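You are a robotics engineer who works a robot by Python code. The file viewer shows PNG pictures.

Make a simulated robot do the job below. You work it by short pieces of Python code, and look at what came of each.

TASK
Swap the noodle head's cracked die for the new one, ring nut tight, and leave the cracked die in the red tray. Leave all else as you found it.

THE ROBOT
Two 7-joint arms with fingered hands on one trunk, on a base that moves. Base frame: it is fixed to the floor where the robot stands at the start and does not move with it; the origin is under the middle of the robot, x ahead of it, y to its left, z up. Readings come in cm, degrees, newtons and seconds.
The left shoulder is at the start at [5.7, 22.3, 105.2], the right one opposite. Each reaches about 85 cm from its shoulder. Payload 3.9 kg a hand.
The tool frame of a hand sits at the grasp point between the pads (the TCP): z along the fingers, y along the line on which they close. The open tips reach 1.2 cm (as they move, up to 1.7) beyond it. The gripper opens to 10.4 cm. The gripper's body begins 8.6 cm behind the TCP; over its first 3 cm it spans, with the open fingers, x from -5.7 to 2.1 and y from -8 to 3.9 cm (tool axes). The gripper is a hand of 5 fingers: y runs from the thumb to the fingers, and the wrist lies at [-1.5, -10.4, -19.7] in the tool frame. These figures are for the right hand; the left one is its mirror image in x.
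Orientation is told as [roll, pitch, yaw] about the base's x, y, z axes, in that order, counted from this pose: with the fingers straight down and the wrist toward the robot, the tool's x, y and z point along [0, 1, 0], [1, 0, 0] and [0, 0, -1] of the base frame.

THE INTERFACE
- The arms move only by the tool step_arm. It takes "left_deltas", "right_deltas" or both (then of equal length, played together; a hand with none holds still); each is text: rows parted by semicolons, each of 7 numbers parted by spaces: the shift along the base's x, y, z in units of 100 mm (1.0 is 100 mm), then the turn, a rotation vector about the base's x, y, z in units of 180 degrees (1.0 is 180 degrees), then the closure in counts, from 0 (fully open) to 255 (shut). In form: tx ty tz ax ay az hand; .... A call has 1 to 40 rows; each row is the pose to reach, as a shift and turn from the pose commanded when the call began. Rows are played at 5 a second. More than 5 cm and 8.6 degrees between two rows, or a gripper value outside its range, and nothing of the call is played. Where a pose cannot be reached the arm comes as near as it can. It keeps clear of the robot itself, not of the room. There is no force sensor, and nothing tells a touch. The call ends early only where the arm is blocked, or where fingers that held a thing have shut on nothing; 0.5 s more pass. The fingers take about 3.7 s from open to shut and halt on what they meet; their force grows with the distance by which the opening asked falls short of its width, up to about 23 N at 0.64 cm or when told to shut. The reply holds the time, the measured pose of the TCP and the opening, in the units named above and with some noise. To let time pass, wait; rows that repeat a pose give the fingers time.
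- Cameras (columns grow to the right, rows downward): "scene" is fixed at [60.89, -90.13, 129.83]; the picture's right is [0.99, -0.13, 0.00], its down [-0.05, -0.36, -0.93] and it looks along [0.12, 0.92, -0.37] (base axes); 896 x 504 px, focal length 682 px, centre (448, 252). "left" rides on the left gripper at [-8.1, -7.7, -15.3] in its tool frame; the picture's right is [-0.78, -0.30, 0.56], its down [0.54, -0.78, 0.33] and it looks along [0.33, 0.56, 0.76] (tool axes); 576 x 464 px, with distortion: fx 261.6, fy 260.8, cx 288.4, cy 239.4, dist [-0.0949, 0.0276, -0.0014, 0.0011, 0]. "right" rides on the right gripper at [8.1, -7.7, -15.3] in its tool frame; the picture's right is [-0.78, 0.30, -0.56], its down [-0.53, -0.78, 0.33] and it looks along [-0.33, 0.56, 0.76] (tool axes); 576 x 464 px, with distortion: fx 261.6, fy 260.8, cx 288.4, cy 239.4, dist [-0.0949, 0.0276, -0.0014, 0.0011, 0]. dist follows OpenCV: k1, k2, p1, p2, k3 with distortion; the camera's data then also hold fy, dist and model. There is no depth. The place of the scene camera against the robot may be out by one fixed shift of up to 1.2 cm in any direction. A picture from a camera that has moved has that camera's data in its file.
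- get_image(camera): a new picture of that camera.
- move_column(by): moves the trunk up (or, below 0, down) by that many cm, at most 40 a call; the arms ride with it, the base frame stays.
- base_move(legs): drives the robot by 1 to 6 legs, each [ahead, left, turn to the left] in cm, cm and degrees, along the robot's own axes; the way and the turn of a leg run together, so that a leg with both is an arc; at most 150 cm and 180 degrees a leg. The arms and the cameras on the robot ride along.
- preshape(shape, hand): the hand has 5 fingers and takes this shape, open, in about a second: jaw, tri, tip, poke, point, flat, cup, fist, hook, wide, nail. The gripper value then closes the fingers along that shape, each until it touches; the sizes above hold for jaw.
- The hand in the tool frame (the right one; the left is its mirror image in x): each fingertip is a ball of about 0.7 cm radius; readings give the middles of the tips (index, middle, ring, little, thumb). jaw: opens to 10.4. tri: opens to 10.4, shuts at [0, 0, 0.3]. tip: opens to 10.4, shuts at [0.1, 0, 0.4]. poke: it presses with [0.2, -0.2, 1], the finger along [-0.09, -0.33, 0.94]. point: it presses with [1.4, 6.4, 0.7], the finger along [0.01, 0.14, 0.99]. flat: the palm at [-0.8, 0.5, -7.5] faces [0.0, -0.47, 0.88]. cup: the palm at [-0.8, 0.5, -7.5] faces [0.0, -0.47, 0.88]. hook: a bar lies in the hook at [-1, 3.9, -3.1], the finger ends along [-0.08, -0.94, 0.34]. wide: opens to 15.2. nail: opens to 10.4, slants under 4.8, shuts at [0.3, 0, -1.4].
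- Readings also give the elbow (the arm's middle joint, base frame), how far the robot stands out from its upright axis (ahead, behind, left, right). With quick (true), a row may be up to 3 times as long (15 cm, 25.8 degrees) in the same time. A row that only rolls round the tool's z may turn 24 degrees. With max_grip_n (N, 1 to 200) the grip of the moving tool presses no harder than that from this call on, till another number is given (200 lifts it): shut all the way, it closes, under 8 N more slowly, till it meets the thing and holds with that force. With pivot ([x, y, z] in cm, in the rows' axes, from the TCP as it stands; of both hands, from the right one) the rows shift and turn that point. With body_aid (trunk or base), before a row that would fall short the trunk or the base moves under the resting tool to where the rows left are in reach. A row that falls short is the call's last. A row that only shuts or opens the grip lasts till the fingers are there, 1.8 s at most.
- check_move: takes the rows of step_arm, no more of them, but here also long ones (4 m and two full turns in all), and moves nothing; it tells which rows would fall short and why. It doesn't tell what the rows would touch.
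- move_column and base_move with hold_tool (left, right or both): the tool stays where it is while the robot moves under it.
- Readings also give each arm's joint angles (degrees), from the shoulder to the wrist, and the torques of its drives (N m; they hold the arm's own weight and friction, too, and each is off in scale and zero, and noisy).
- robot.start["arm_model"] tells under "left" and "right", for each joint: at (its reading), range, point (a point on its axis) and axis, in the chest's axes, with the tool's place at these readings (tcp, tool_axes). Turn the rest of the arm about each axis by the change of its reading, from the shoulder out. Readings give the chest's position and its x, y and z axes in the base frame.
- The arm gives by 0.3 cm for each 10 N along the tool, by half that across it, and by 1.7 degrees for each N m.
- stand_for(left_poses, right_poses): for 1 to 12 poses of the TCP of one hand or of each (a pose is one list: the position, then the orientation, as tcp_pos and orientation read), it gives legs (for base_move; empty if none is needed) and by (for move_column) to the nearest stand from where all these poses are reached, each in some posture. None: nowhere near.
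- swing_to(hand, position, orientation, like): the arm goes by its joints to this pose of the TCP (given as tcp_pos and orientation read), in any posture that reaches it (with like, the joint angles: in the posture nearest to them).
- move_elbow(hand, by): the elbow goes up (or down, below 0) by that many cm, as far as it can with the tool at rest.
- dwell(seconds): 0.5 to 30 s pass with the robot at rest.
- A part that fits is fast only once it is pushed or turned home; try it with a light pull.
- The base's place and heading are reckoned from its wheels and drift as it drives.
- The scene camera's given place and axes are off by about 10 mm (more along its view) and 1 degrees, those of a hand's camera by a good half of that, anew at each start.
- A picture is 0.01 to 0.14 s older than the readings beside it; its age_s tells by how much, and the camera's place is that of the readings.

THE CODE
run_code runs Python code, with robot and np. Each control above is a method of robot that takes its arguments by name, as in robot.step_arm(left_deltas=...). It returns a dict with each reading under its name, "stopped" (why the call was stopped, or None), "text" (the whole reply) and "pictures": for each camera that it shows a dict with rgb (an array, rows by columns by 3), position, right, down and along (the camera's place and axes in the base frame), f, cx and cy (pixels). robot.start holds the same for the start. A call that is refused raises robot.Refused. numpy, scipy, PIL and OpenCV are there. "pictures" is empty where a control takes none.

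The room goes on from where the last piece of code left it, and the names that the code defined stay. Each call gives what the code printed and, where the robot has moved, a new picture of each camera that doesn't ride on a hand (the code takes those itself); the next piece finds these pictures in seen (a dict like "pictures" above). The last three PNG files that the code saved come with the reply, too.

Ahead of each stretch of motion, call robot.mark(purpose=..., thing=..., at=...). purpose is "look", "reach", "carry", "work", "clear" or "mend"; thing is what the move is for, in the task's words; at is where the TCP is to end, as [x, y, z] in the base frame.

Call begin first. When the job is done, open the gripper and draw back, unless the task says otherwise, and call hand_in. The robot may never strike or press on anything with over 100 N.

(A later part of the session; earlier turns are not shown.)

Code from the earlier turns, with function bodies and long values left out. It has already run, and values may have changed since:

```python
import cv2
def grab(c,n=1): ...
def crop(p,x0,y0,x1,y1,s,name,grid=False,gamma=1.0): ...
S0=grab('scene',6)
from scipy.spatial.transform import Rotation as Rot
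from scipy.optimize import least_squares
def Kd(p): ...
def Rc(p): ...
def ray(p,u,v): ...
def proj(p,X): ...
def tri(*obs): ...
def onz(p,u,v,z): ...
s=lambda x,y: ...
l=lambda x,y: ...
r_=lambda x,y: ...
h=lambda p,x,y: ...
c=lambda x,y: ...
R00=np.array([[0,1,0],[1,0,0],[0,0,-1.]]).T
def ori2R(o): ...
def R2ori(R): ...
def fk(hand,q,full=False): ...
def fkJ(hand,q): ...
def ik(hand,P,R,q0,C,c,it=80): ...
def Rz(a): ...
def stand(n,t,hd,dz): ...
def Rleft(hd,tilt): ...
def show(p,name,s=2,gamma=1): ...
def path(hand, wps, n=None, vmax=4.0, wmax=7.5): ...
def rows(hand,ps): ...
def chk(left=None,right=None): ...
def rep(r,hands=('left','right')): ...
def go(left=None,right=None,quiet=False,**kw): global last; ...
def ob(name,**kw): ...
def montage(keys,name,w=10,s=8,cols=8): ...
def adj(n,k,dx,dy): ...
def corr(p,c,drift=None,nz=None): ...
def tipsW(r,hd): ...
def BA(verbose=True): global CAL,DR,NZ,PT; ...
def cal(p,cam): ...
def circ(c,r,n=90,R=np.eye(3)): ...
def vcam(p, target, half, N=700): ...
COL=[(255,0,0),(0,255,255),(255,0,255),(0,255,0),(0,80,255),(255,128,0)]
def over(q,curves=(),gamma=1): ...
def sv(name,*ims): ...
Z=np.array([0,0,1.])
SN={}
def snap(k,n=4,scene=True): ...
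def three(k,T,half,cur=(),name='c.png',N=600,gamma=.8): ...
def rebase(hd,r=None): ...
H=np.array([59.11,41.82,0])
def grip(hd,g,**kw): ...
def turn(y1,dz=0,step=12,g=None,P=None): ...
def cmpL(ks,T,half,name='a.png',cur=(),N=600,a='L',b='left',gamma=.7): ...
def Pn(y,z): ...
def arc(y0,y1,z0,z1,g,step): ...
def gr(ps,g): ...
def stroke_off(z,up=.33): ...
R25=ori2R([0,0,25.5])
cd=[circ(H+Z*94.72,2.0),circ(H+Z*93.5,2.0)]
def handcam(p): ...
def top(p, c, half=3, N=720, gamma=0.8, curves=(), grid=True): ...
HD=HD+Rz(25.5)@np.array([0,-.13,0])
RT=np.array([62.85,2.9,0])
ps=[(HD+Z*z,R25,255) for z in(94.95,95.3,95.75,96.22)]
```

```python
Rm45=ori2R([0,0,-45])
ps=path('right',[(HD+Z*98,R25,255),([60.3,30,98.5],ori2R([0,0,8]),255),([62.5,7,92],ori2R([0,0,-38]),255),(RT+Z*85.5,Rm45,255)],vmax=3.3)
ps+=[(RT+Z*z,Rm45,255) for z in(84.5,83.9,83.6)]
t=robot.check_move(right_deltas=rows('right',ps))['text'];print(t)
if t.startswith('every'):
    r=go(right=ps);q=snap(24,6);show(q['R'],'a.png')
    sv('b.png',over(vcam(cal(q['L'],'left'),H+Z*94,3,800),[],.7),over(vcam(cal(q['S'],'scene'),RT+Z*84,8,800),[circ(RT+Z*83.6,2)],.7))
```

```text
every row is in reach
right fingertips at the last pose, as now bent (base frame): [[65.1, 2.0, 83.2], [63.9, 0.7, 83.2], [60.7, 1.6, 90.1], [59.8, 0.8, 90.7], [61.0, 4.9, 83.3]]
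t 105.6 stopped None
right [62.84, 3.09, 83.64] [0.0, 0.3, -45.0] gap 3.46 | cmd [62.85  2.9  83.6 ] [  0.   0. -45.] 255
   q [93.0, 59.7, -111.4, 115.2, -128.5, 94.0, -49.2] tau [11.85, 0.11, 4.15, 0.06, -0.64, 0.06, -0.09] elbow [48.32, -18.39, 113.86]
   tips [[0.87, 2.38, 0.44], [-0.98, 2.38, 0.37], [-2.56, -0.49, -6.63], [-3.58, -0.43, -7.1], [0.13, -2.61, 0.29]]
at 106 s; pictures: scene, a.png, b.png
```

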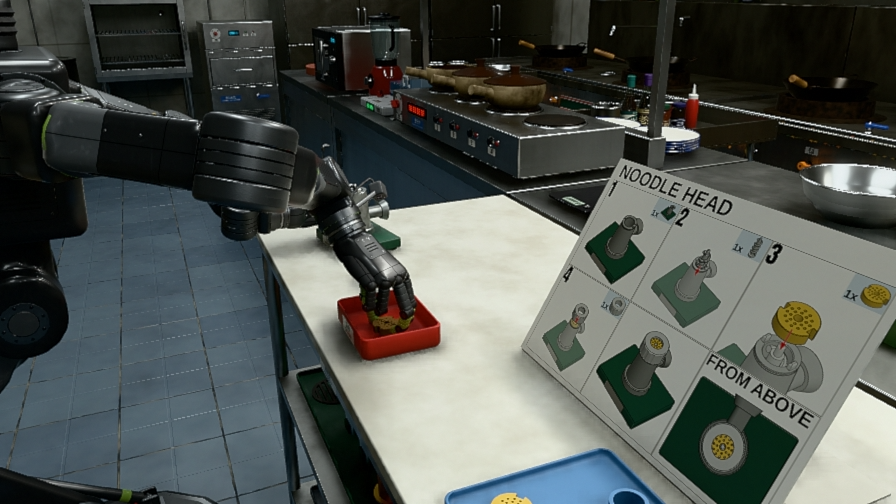

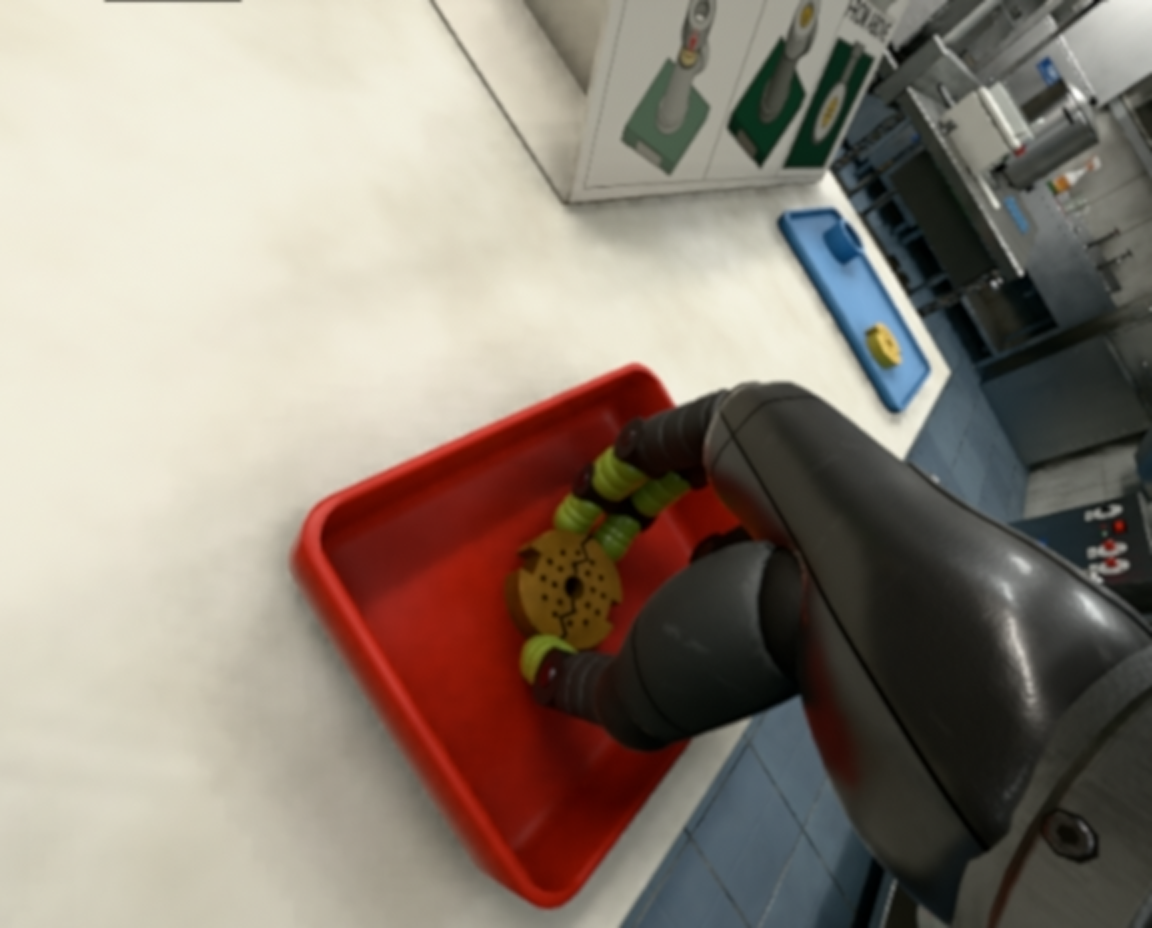

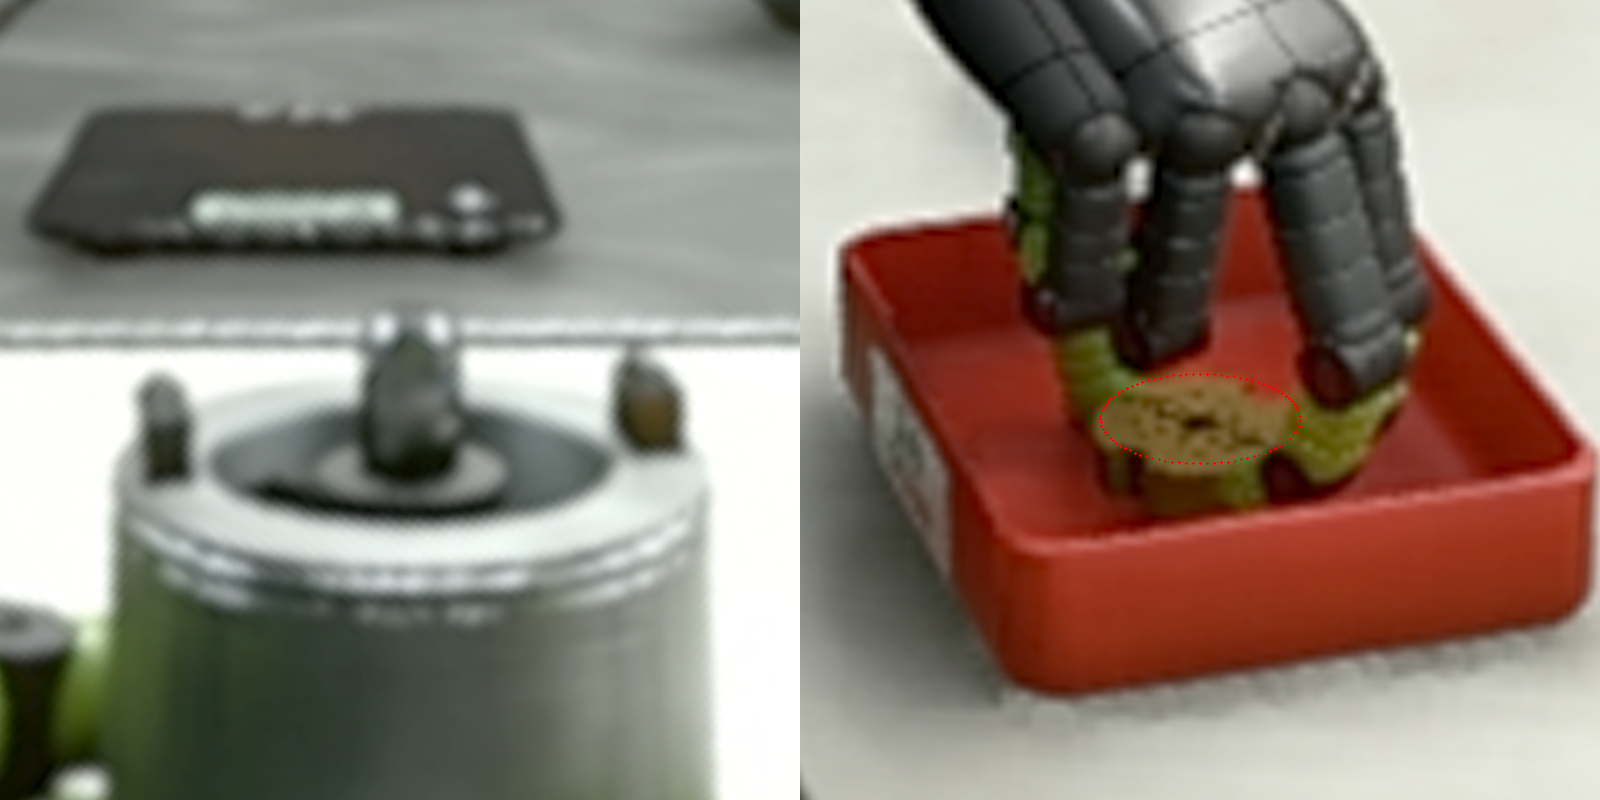

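```python
r=go(right=[(RT+Z*83.45,Rm45,255),(RT+Z*83.45,Rm45,115)]);q=snap(25,6)
sv('a.png',*[top(handcam(SN[k]['R']),[0,0,0],curves=[circ([0,0,0],2)]) for k in(24,25)])
Sc=cal(S0,'scene');Rr=cal(q['R'],'right')
print(onz(Rr,889/2-.5,344/2-.5,83.55),onz(Sc,511,505.5,83.55),tri((Rr,889/2-.5,344/2-.5),(Sc,511,505.5)))
ND=onz(Sc,511,505.5,83.55)
sv('b.png',top(Sc,ND,4,curves=[circ(ND,2)]),top(Rr,ND,4,curves=[circ(ND,2)]))
```

```text
t 107.6 stopped None
right [62.87, 2.96, 83.57] [0.0, 0.2, -45.0] gap 5.53 | cmd [62.85  2.9  83.45] [  0.   0. -45.] 115
   q [92.9, 59.6, -111.4, 115.1, -128.7, 93.9, -49.1] tau [11.44, 0.26, 3.34, -0.44, -0.39, -0.01, -0.16] elbow [48.2, -18.67, 113.72]
   tips [[0.92, 3.65, 0.4], [-0.96, 3.71, 0.24], [-2.53, -0.72, -5.62], [-3.61, -0.73, -6.36], [0.06, -3.21, 0.26]]
[ 72.49 -37.07  83.55] [ 72.61 -38.17  83.55] (array([ 72.65, -37.91,  83.31]), array([0.02, 0.02]))
at 108 s; pictures: scene, a.png, b.png
```

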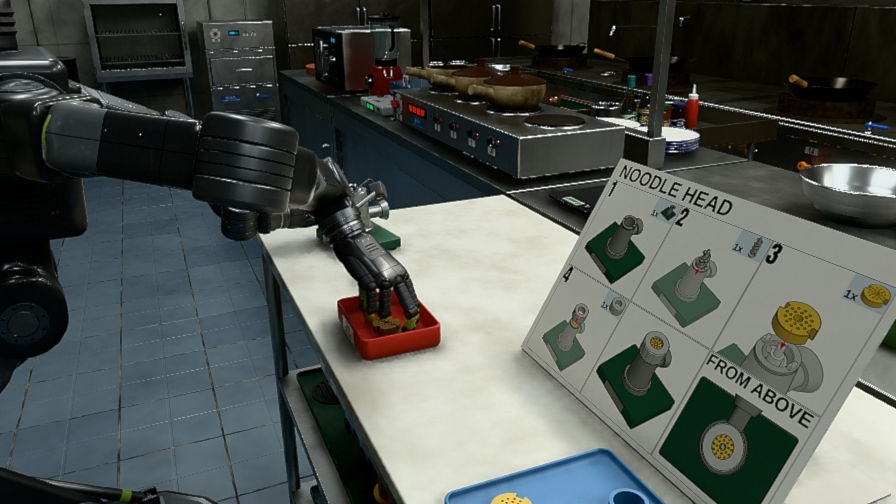

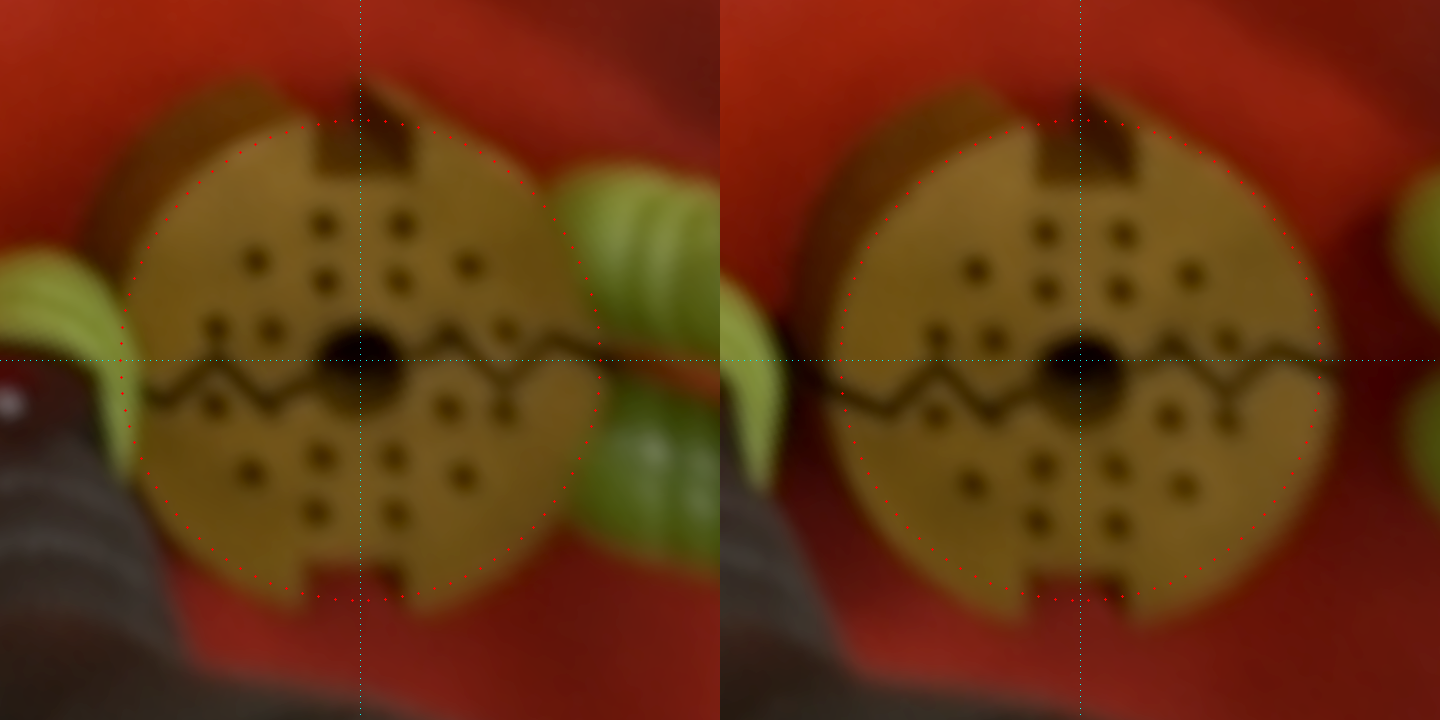

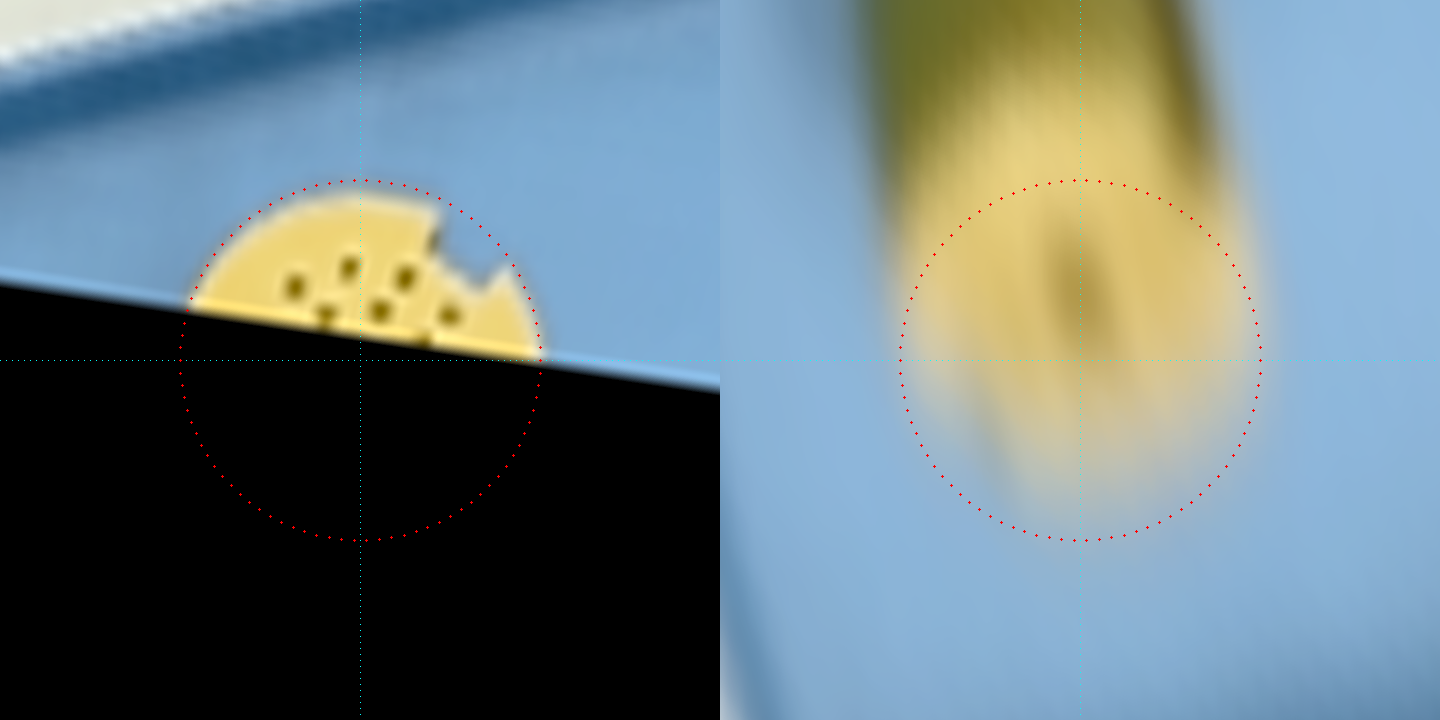

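```python
ND=np.array([72.6,-38.2,0]);Rm40=ori2R([0,0,-40])
robot.mark(purpose='reach',thing='new die',at=[72.6,-38.2,83.55])
ps=path('right',[(RT+Z*87.5,Rm45,115),([64.5,-5,91.5],ori2R([0,0,-44]),112),([71.8,-34,90.5],Rm40,108),(ND+Z*86,Rm40,108)],vmax=3.5)
t=robot.check_move(right_deltas=rows('right',ps+[(ND+Z*83.3,Rm40,108)]))['text'];print(t)
if t.startswith('every'):
    r=go(right=ps);q=snap(26,6);show(q['R'],'a.png')
    sv('b.png',top(handcam(q['R']),[0,0,-2.5],curves=[circ([0,0,-2.5],2)]))
```

```text
every row is in reach
right fingertips at the last pose, as now bent (base frame): [[75.9, -39.7, 82.9], [74.8, -41.1, 83.0], [70.4, -39.5, 88.9], [69.6, -40.3, 89.6], [70.1, -36.0, 83.0]]
t 111.9 stopped None
right [72.56, -38.09, 86.03] [-0.1, 0.2, -40.2] gap 5.92 | cmd [ 72.6 -38.2  86. ] [  0.   0. -40.] 108
   q [90.7, 92.6, -104.7, 70.4, -115.8, 49.0, -122.4] tau [6.11, 1.14, 4.56, -1.67, -0.6, -0.49, -0.13] elbow [34.48, -30.95, 114.21]
   tips [[0.92, 3.65, 0.4], [-0.91, 3.67, 0.37], [-2.53, -0.72, -5.62], [-3.66, -0.85, -6.18], [0.0, -3.75, 0.3]]
at 112 s; pictures: scene, a.png, b.png
```

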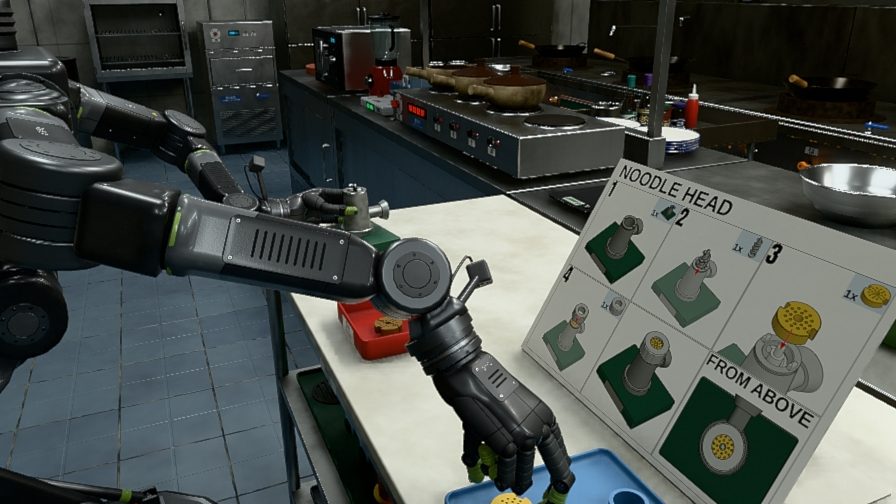

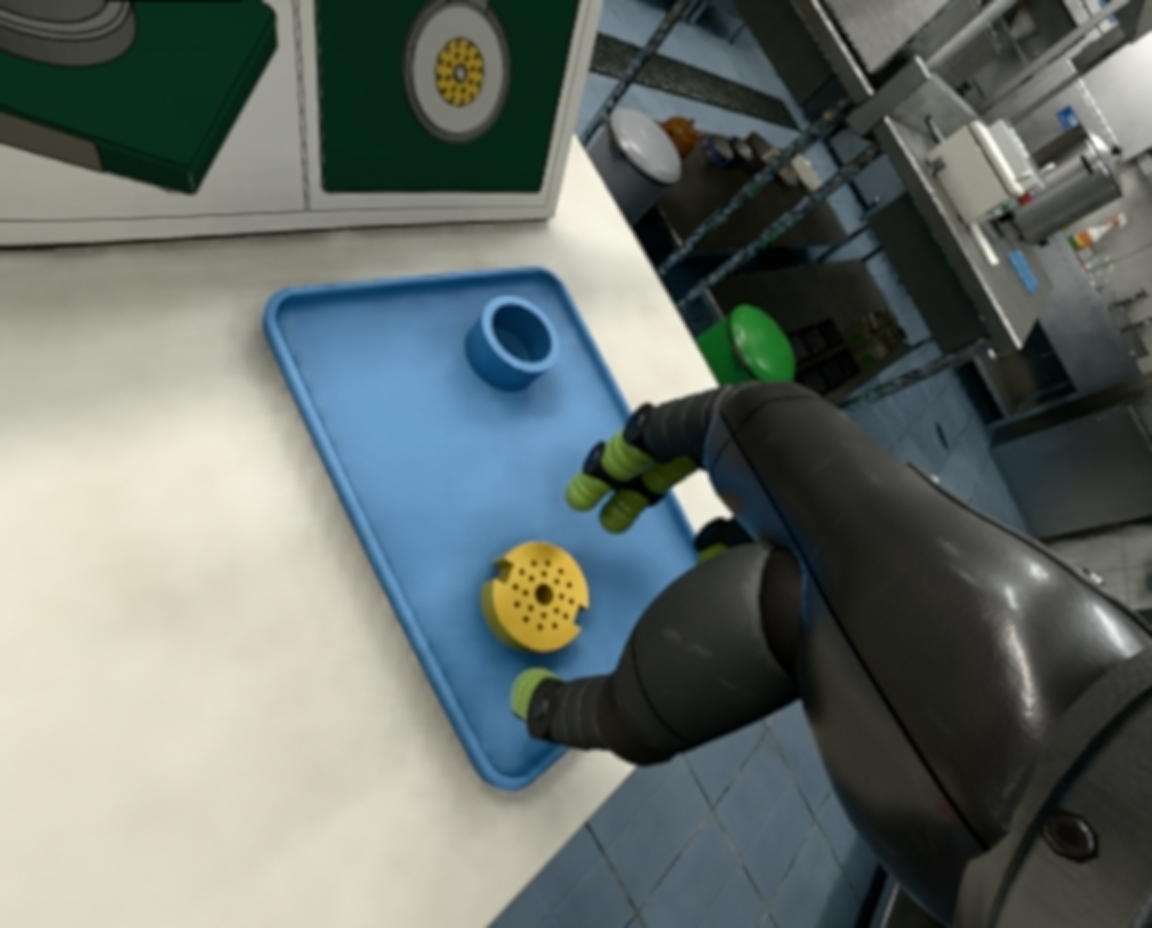

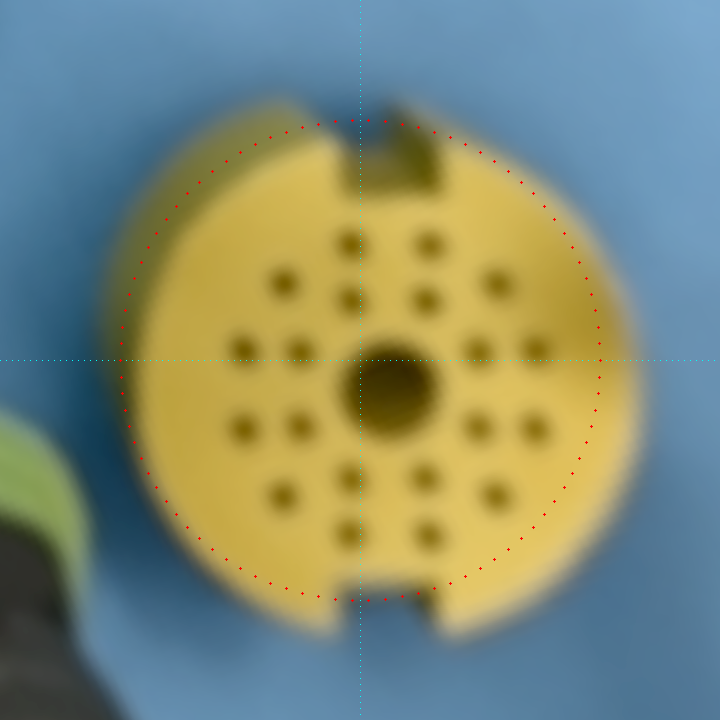

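```python
ANG=np.r_[22.5+45*np.arange(8),15+30*np.arange(12)]
def pat(r1=.81,r2=1.255):
    rr=np.r_[[r1]*8,[r2]*12];return np.c_[rr*np.cos(np.radians(ANG)),rr*np.sin(np.radians(ANG)),0*ANG]
def holes(p,c,th=0,old=False,half=3,N=720):
    im=top(p,c,half,N,1,grid=False).astype(float);g=np.log(im[...,0]+im[...,1]+5);k=2*half/N
    d=cv2.GaussianBlur(g,(0,0),14)-cv2.GaussianBlur(g,(0,0),7);out=[];ids=[]
    for i,x in enumerate(pat()@Rz(th).T):
        if old and abs(pat()[i,1])<.5: continue
        u=int(N/2+x[0]/k);v=int(N/2-x[1]/k);w=d[v-20:v+21,u-20:u+21];a,b=np.unravel_index(w.argmax(),w.shape)
        if min(a,b)<1 or max(a,b)>39: continue
        dv=.5*(w[a-1,b]-w[a+1,b])/(w[a-1,b]-2*w[a,b]+w[a+1,b]);du=.5*(w[a,b-1]-w[a,b+1])/(w[a,b-1]-2*w[a,b]+w[a,b+1])
        out.append([c[0]+(u-20+b+du-N/2)*k,c[1]-(v-20+a+dv-N/2)*k,c[2]]);ids.append(i)
    return ids,proj(p,np.array(out))
RR=[.81,1.255]
def fitdie(p,c,th=0,old=False,free='z'):
    ids,uv=holes(p,c,th,old)
    def f(x):
        if free=='r': X=pat(x[3],x[4])[ids]@Rz(x[2]).T+[x[0],x[1],c[2]]
        elif free=='z': X=pat(*RR)[ids]@Rz(x[2]).T+[x[0],x[1],x[3]]
        elif free=='t': X=pat(*RR)[ids]@Rot.from_euler('zyx',[x[2],x[5],x[4]],degrees=True).as_matrix().T+[x[0],x[1],x[3]]
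        else: X=pat(*RR)[ids]@Rz(x[2]).T+[x[0],x[1],c[2]]
        return (proj(p,X)-uv).ravel()
    x0=[c[0],c[1],th]+{'r':RR,'z':[c[2]],'t':[c[2],0,0],'':[]}[free];so=least_squares(f,x0)
    return so.x,len(ids),round(float(np.sqrt(np.mean(so.fun**2))),3)
np.set_printoptions(precision=3)
for k,c_ in((20,[.02,-.21,-1.58]),(21,[.05,-.11,0]),(22,[0,-.11,0]),(23,[0,-.1,0]),(24,[0,-.08,0])): print(k,fitdie(handcam(SN[k]['R']),c_,0,True,'r'))
RR=list(np.mean([fitdie(handcam(SN[k]['R']),[0,-.11,0],0,True,'r')[0][3:] for k in(21,22,23)],0))
for fr in('','z','t'):
    for k,c_,o in((20,[.02,-.21,-1.58],1),(21,[.05,-.11,0],1),(22,[0,-.11,0],1),(23,[0,-.11,0],1),(25,[.02,-.15,0],1),(26,[.24,-.25,-2.5],0),(26,[.24,-.25,-2.5],1)): print(fr,k,fitdie(handcam(SN[k]['R']),c_,0,o,fr))
```

```text
20 (array([ 0.005, -0.211, -0.174,  0.802,  1.249]), 12, 0.062)
21 (array([ 0.046, -0.118, -0.314,  0.801,  1.251]), 12, 0.073)
22 (array([ 0.004, -0.114, -0.57 ,  0.8  ,  1.254]), 12, 0.083)
23 (array([-0.013, -0.103, -0.621,  0.795,  1.245]), 12, 0.104)
24 (array([-0.002, -0.077, -1.269,  0.794,  1.248]), 12, 0.072)
 20 (array([ 0.005, -0.211, -0.178]), 12, 0.064)
 21 (array([ 0.046, -0.118, -0.323]), 12, 0.075)
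 22 (array([ 0.003, -0.114, -0.584]), 12, 0.088)
 23 (array([-0.012, -0.103, -0.6  ]), 12, 0.113)
 25 (array([ 0.008, -0.157, -1.313]), 12, 0.077)
 26 (array([ 0.246, -0.249, -0.129]), 20, 0.072)
 26 (array([ 0.246, -0.25 , -0.206]), 12, 0.072)
z 20 (array([ 0.001, -0.207, -0.176, -1.571]), 12, 0.064)
z 21 (array([ 0.036, -0.107, -0.315,  0.021]), 12, 0.074)
z 22 (array([-0.016, -0.093, -0.569,  0.042]), 12, 0.083)
z 23 (array([ 0.017, -0.136, -0.623, -0.063]), 12, 0.104)
z 25 (array([-0.014, -0.132, -1.295,  0.048]), 12, 0.07)
z 26 (array([ 0.214, -0.213, -0.129, -2.421]), 20, 0.058)
z 26 (array([ 0.223, -0.225, -0.192, -2.444]), 12, 0.065)
t 20 (array([-0.033, -0.168,  0.028, -1.49 ,  0.804,  0.246]), 12, 0.048)
t 21 (array([ 0.015, -0.083, -0.328,  0.066,  0.257,  0.927]), 12, 0.052)
t 22 (array([-0.05 , -0.055, -0.463,  0.114,  0.609,  0.798]), 12, 0.061)
t 23 (array([-0.048, -0.064, -0.306,  0.076,  1.326,  0.843]), 12, 0.049)
t 25 (array([-0.04 , -0.103, -1.12 ,  0.104,  0.607,  0.12 ]), 12, 0.059)
t 26 (array([ 0.204, -0.203, -0.039, -2.397,  0.464, -0.051]), 20, 0.053)
t 26 (array([ 0.206, -0.206, -0.038, -2.402,  0.496, -0.169]), 12, 0.06)
at 112 s; pictures: none, as the robot has not moved
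```

```python
ND=ND+Rz(-40)@np.array([.235,-.14,0])
ps=[(ND+Z*z,Rm40,g) for z,g in((85.0,112),(84.2,118),(83.75,122),(83.55,122),(83.55,255))]
r=go(right=ps);q=snap(27,6)
sv('b.png',*[top(handcam(SN[k]['R']),[0,0,0],curves=[circ([0,0,0],2)]) for k in(22,27)])
for fr in('','z','t'): print(fitdie(handcam(q['R']),[0,-.1,0],0,0,fr))
```

```text
t 114.6 stopped None
right [72.63, -38.28, 83.65] [0.0, 0.2, -40.2] gap 3.54 | cmd [ 72.69  -38.458  83.55 ] [  0.   0. -40.] 255
   q [87.6, 90.8, -107.0, 67.9, -114.7, 44.3, -120.5] tau [5.93, 1.6, 4.22, -2.07, -0.33, -0.54, -0.16] elbow [35.39, -30.77, 114.2]
   tips [[0.8, 2.34, 0.42], [-0.92, 2.3, 0.47], [-2.46, -0.72, -6.18], [-3.68, -0.69, -6.74], [-0.06, -2.75, 0.24]]
(array([-0.045, -0.031, -0.624]), 20, 0.077)
(array([-0.041, -0.035, -0.624, -0.008]), 20, 0.077)
(array([-0.059, -0.016, -0.626,  0.03 ,  0.385,  0.349]), 20, 0.07)
at 115 s; pictures: scene, b.png
```

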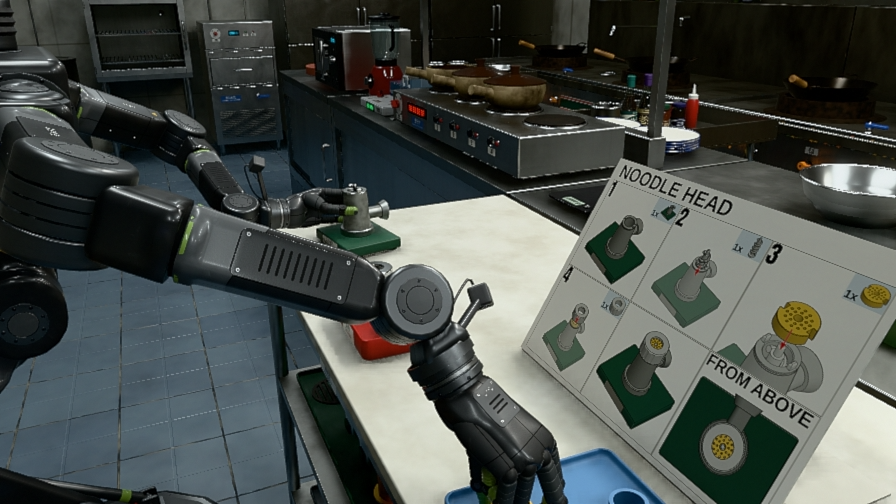

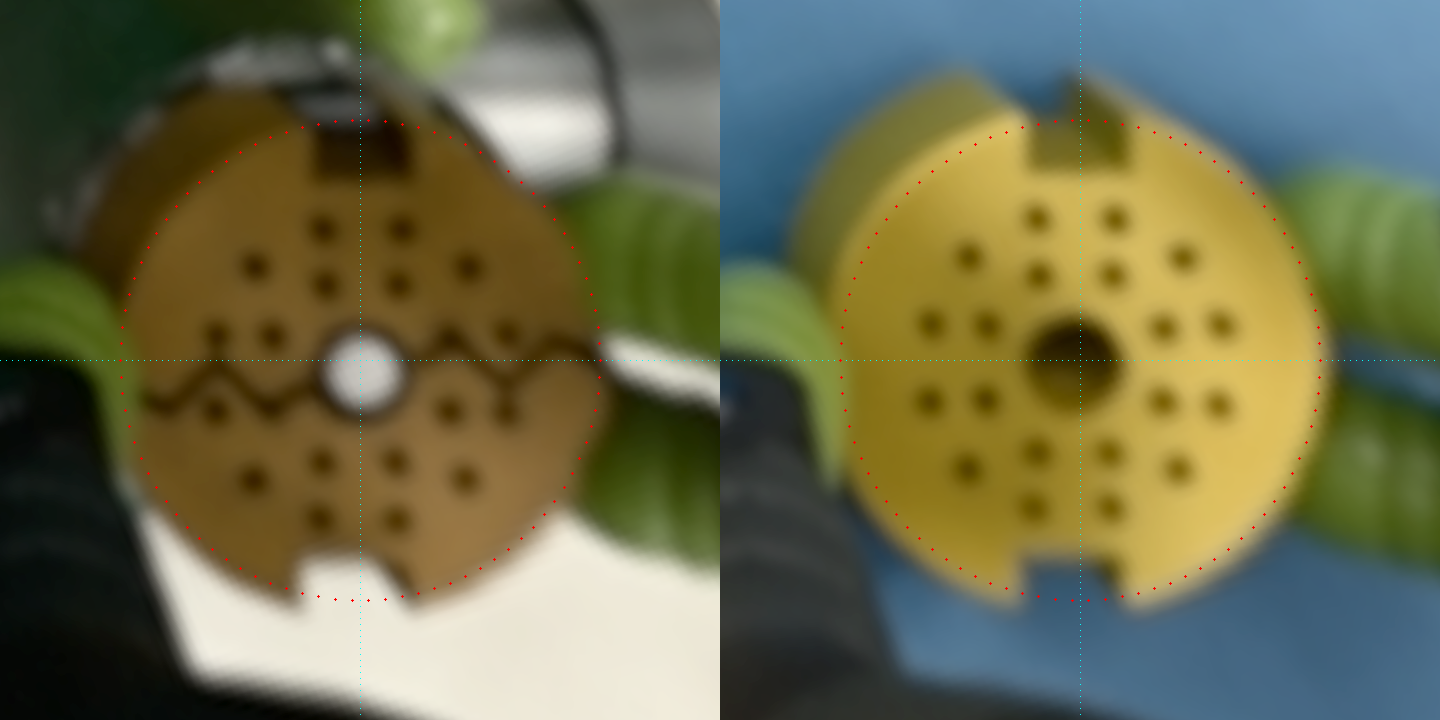

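```python
HD0=HD.copy();HD=HD0+Rz(25.5)@np.array([.04,-.07,0])
robot.mark(purpose='carry',thing='new die onto the noodle head',at=[float(HD[0]),float(HD[1]),94.7])
ps=path('right',[(ND+Z*87,Rm40,255),([69.5,-26,95],ori2R([0,0,-32]),255),([60.5,30,99.5],ori2R([0,0,18]),255),(HD+Z*98.3+[0,-1,0],R25,255),(HD+Z*96.9,R25,255)],vmax=3.6)
ps+=[(HD+Z*96.45,R25,255),(HD+Z*96.22,R25,255)]
t=robot.check_move(right_deltas=rows('right',ps))['text'];print(t,len(ps))
if t.startswith('every'):
    r=go(right=ps);q=snap(28,6)
    sv('b.png',*[top(handcam(SN[k]['R']),[0,0,0],4,800,curves=[circ([0,0,0],2),circ([0,-.11,-2.75],2.2)]) for k in(23,28)])
    for fr in('','z','t'): print(fitdie(handcam(q['R']),[0,-.05,0],0,0,fr))
    cmpL([23,28],H+Z*94.5,3,cur=cd,N=800);cmpL([23,28],H+Z*94.5,3,'c.png',cur=cd,N=700,a='S',b='scene')
```

```text
every row is in reach
right fingertips at the last pose, as now bent (base frame): [[61.0, 43.5, 95.8], [61.7, 41.9, 95.8], [59.7, 39.1, 102.3], [60.2, 38.1, 102.9], [56.8, 40.5, 96.0]] 28
t 121.4 stopped None
right [59.2, 41.74, 96.2] [0.4, 0.2, 25.5] gap 3.45 | cmd [59.272 41.537 96.22 ] [ 0.   0.  25.5] 255
   q [96.0, 16.3, -91.2, 89.8, -123.0, 79.0, -103.6] tau [19.43, 0.26, 5.35, -0.96, -0.8, -0.4, -0.12] elbow [52.65, 5.35, 116.17]
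   tips [[0.8, 2.45, 0.41], [-0.92, 2.3, 0.47], [-2.5, -0.63, -6.49], [-3.79, -0.53, -6.98], [-0.06, -2.75, 0.24]]
(array([-0.046, -0.054, -1.063]), 20, 0.101)
(array([-0.091, -0.002, -1.064,  0.1  ]), 20, 0.074)
(array([-0.099,  0.006, -1.198,  0.116, -0.167,  0.508]), 20, 0.066)
at 121 s; pictures: scene, b.png, a.png, c.png
```

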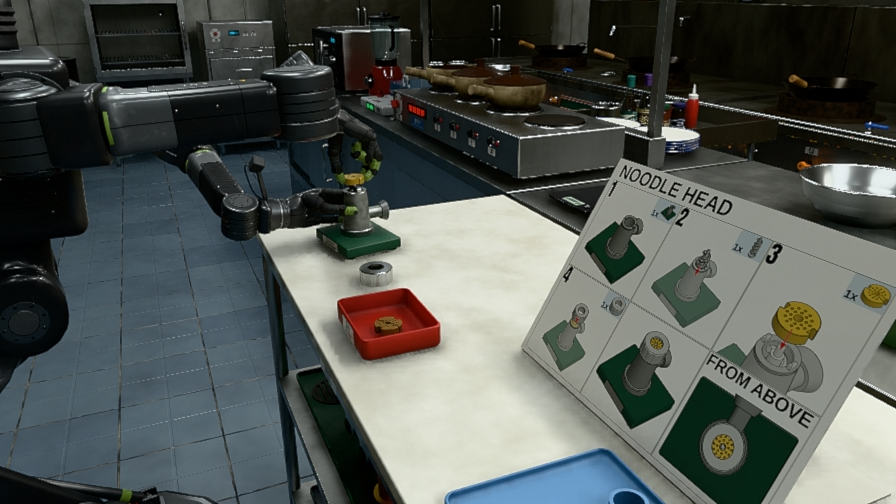

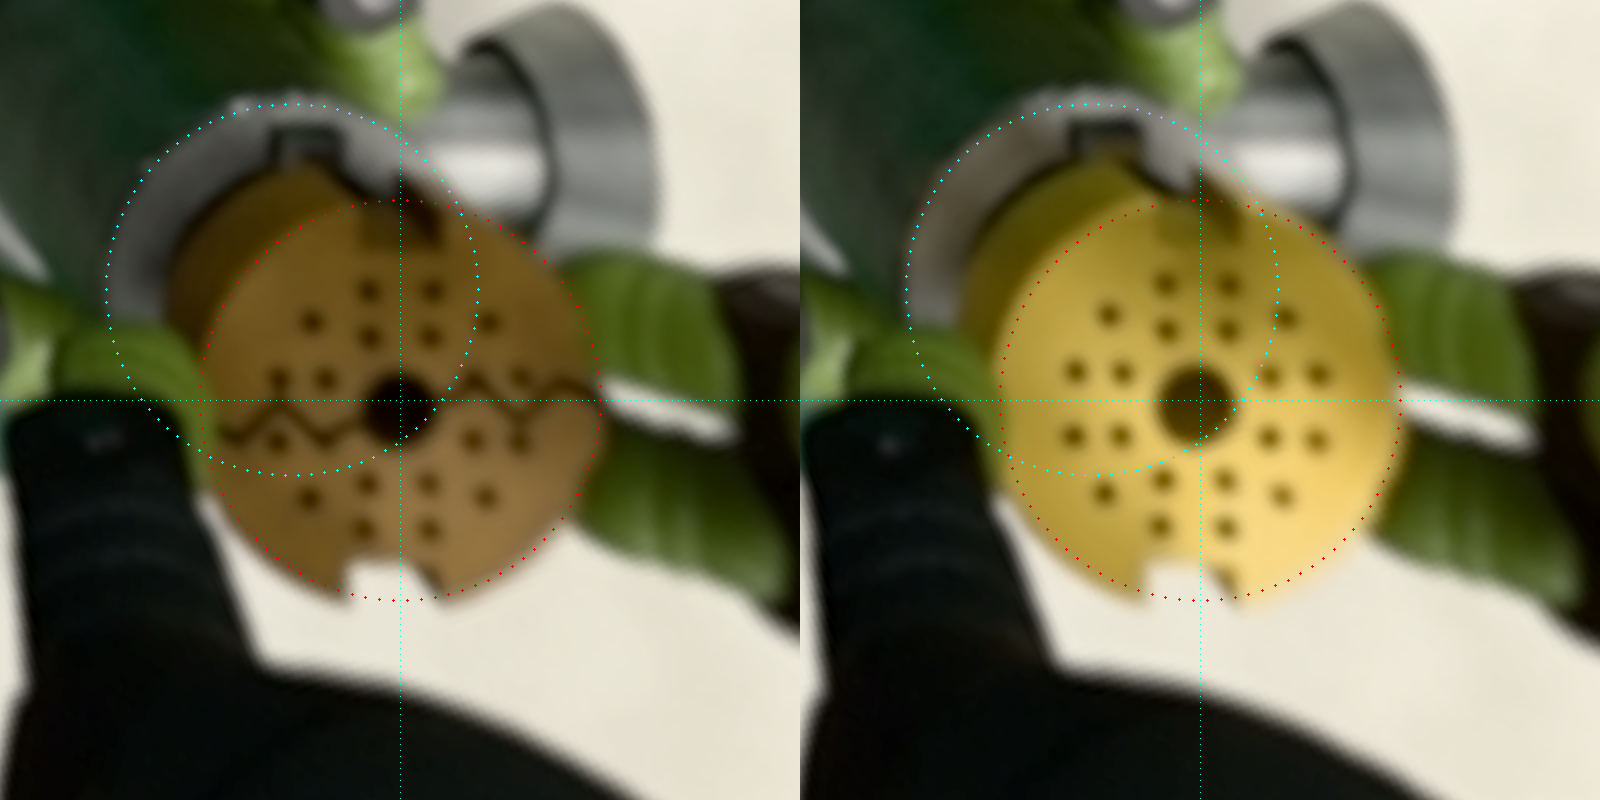

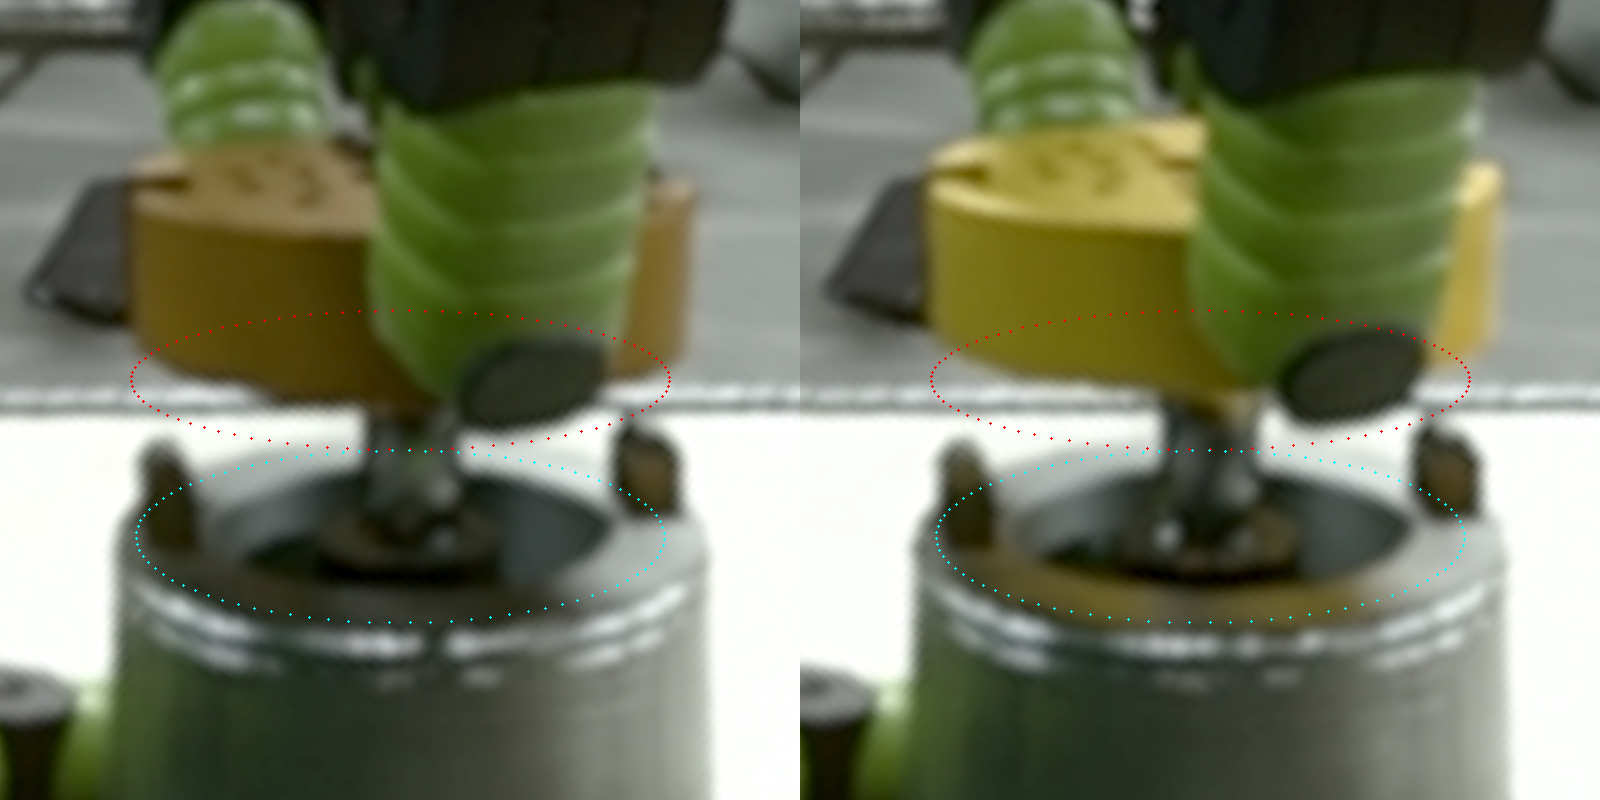

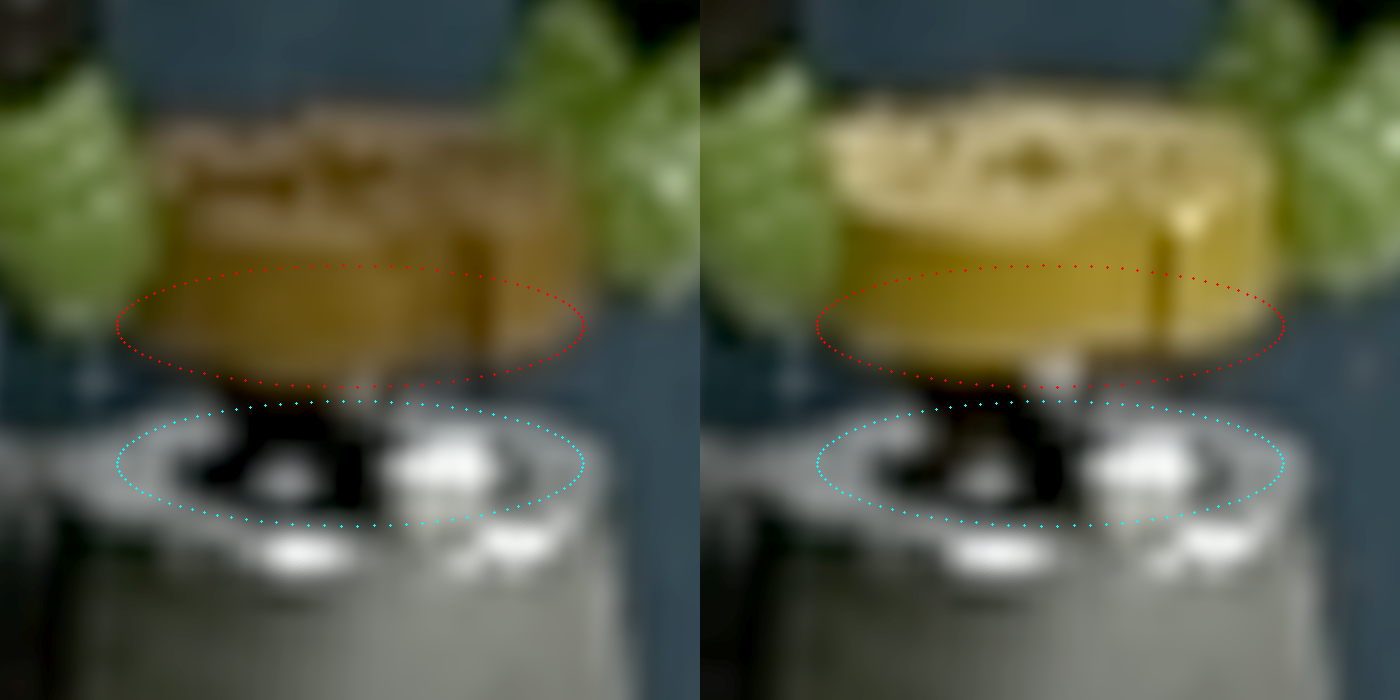

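```python
HD=HD+[.1,.02,0];R26=ori2R([0,0,26.1])
r=go(right=[(HD+Z*z,R26,255) for z in(96.05,95.85,95.6,95.35)]);q=snap(29,4)
sv('b.png',*[top(handcam(SN[k]['R']),[0,0,0],4,800,curves=[circ([0,0,0],2)]) for k in(28,29)])
for fr in('','z','t'): print(fitdie(handcam(q['R']),[0,-.05,0],0,0,fr))
cmpL([22,29],H+Z*94.5,3,cur=cd,N=800)
```

```text
t 122.5 stopped None
right [59.28, 41.64, 95.34] [0.3, 0.3, 25.9] gap 3.45 | cmd [59.372 41.557 95.35 ] [ 0.   0.  26.1] 255
   q [95.2, 16.4, -91.8, 89.6, -123.8, 77.9, -103.9] tau [19.1, -0.51, 5.68, -1.24, -0.92, -0.4, -0.1] elbow [52.34, 5.38, 115.93]
   tips [[0.8, 2.45, 0.41], [-0.92, 2.3, 0.47], [-2.5, -0.63, -6.49], [-3.79, -0.53, -6.98], [-0.06, -2.75, 0.24]]
(array([-0.046, -0.054, -1.088]), 20, 0.101)
(array([-0.093, -0.001, -1.088,  0.103]), 20, 0.071)
(array([-0.102,  0.01 , -1.24 ,  0.123, -0.164,  0.599]), 20, 0.059)
at 122 s; pictures: scene, b.png, a.png
```

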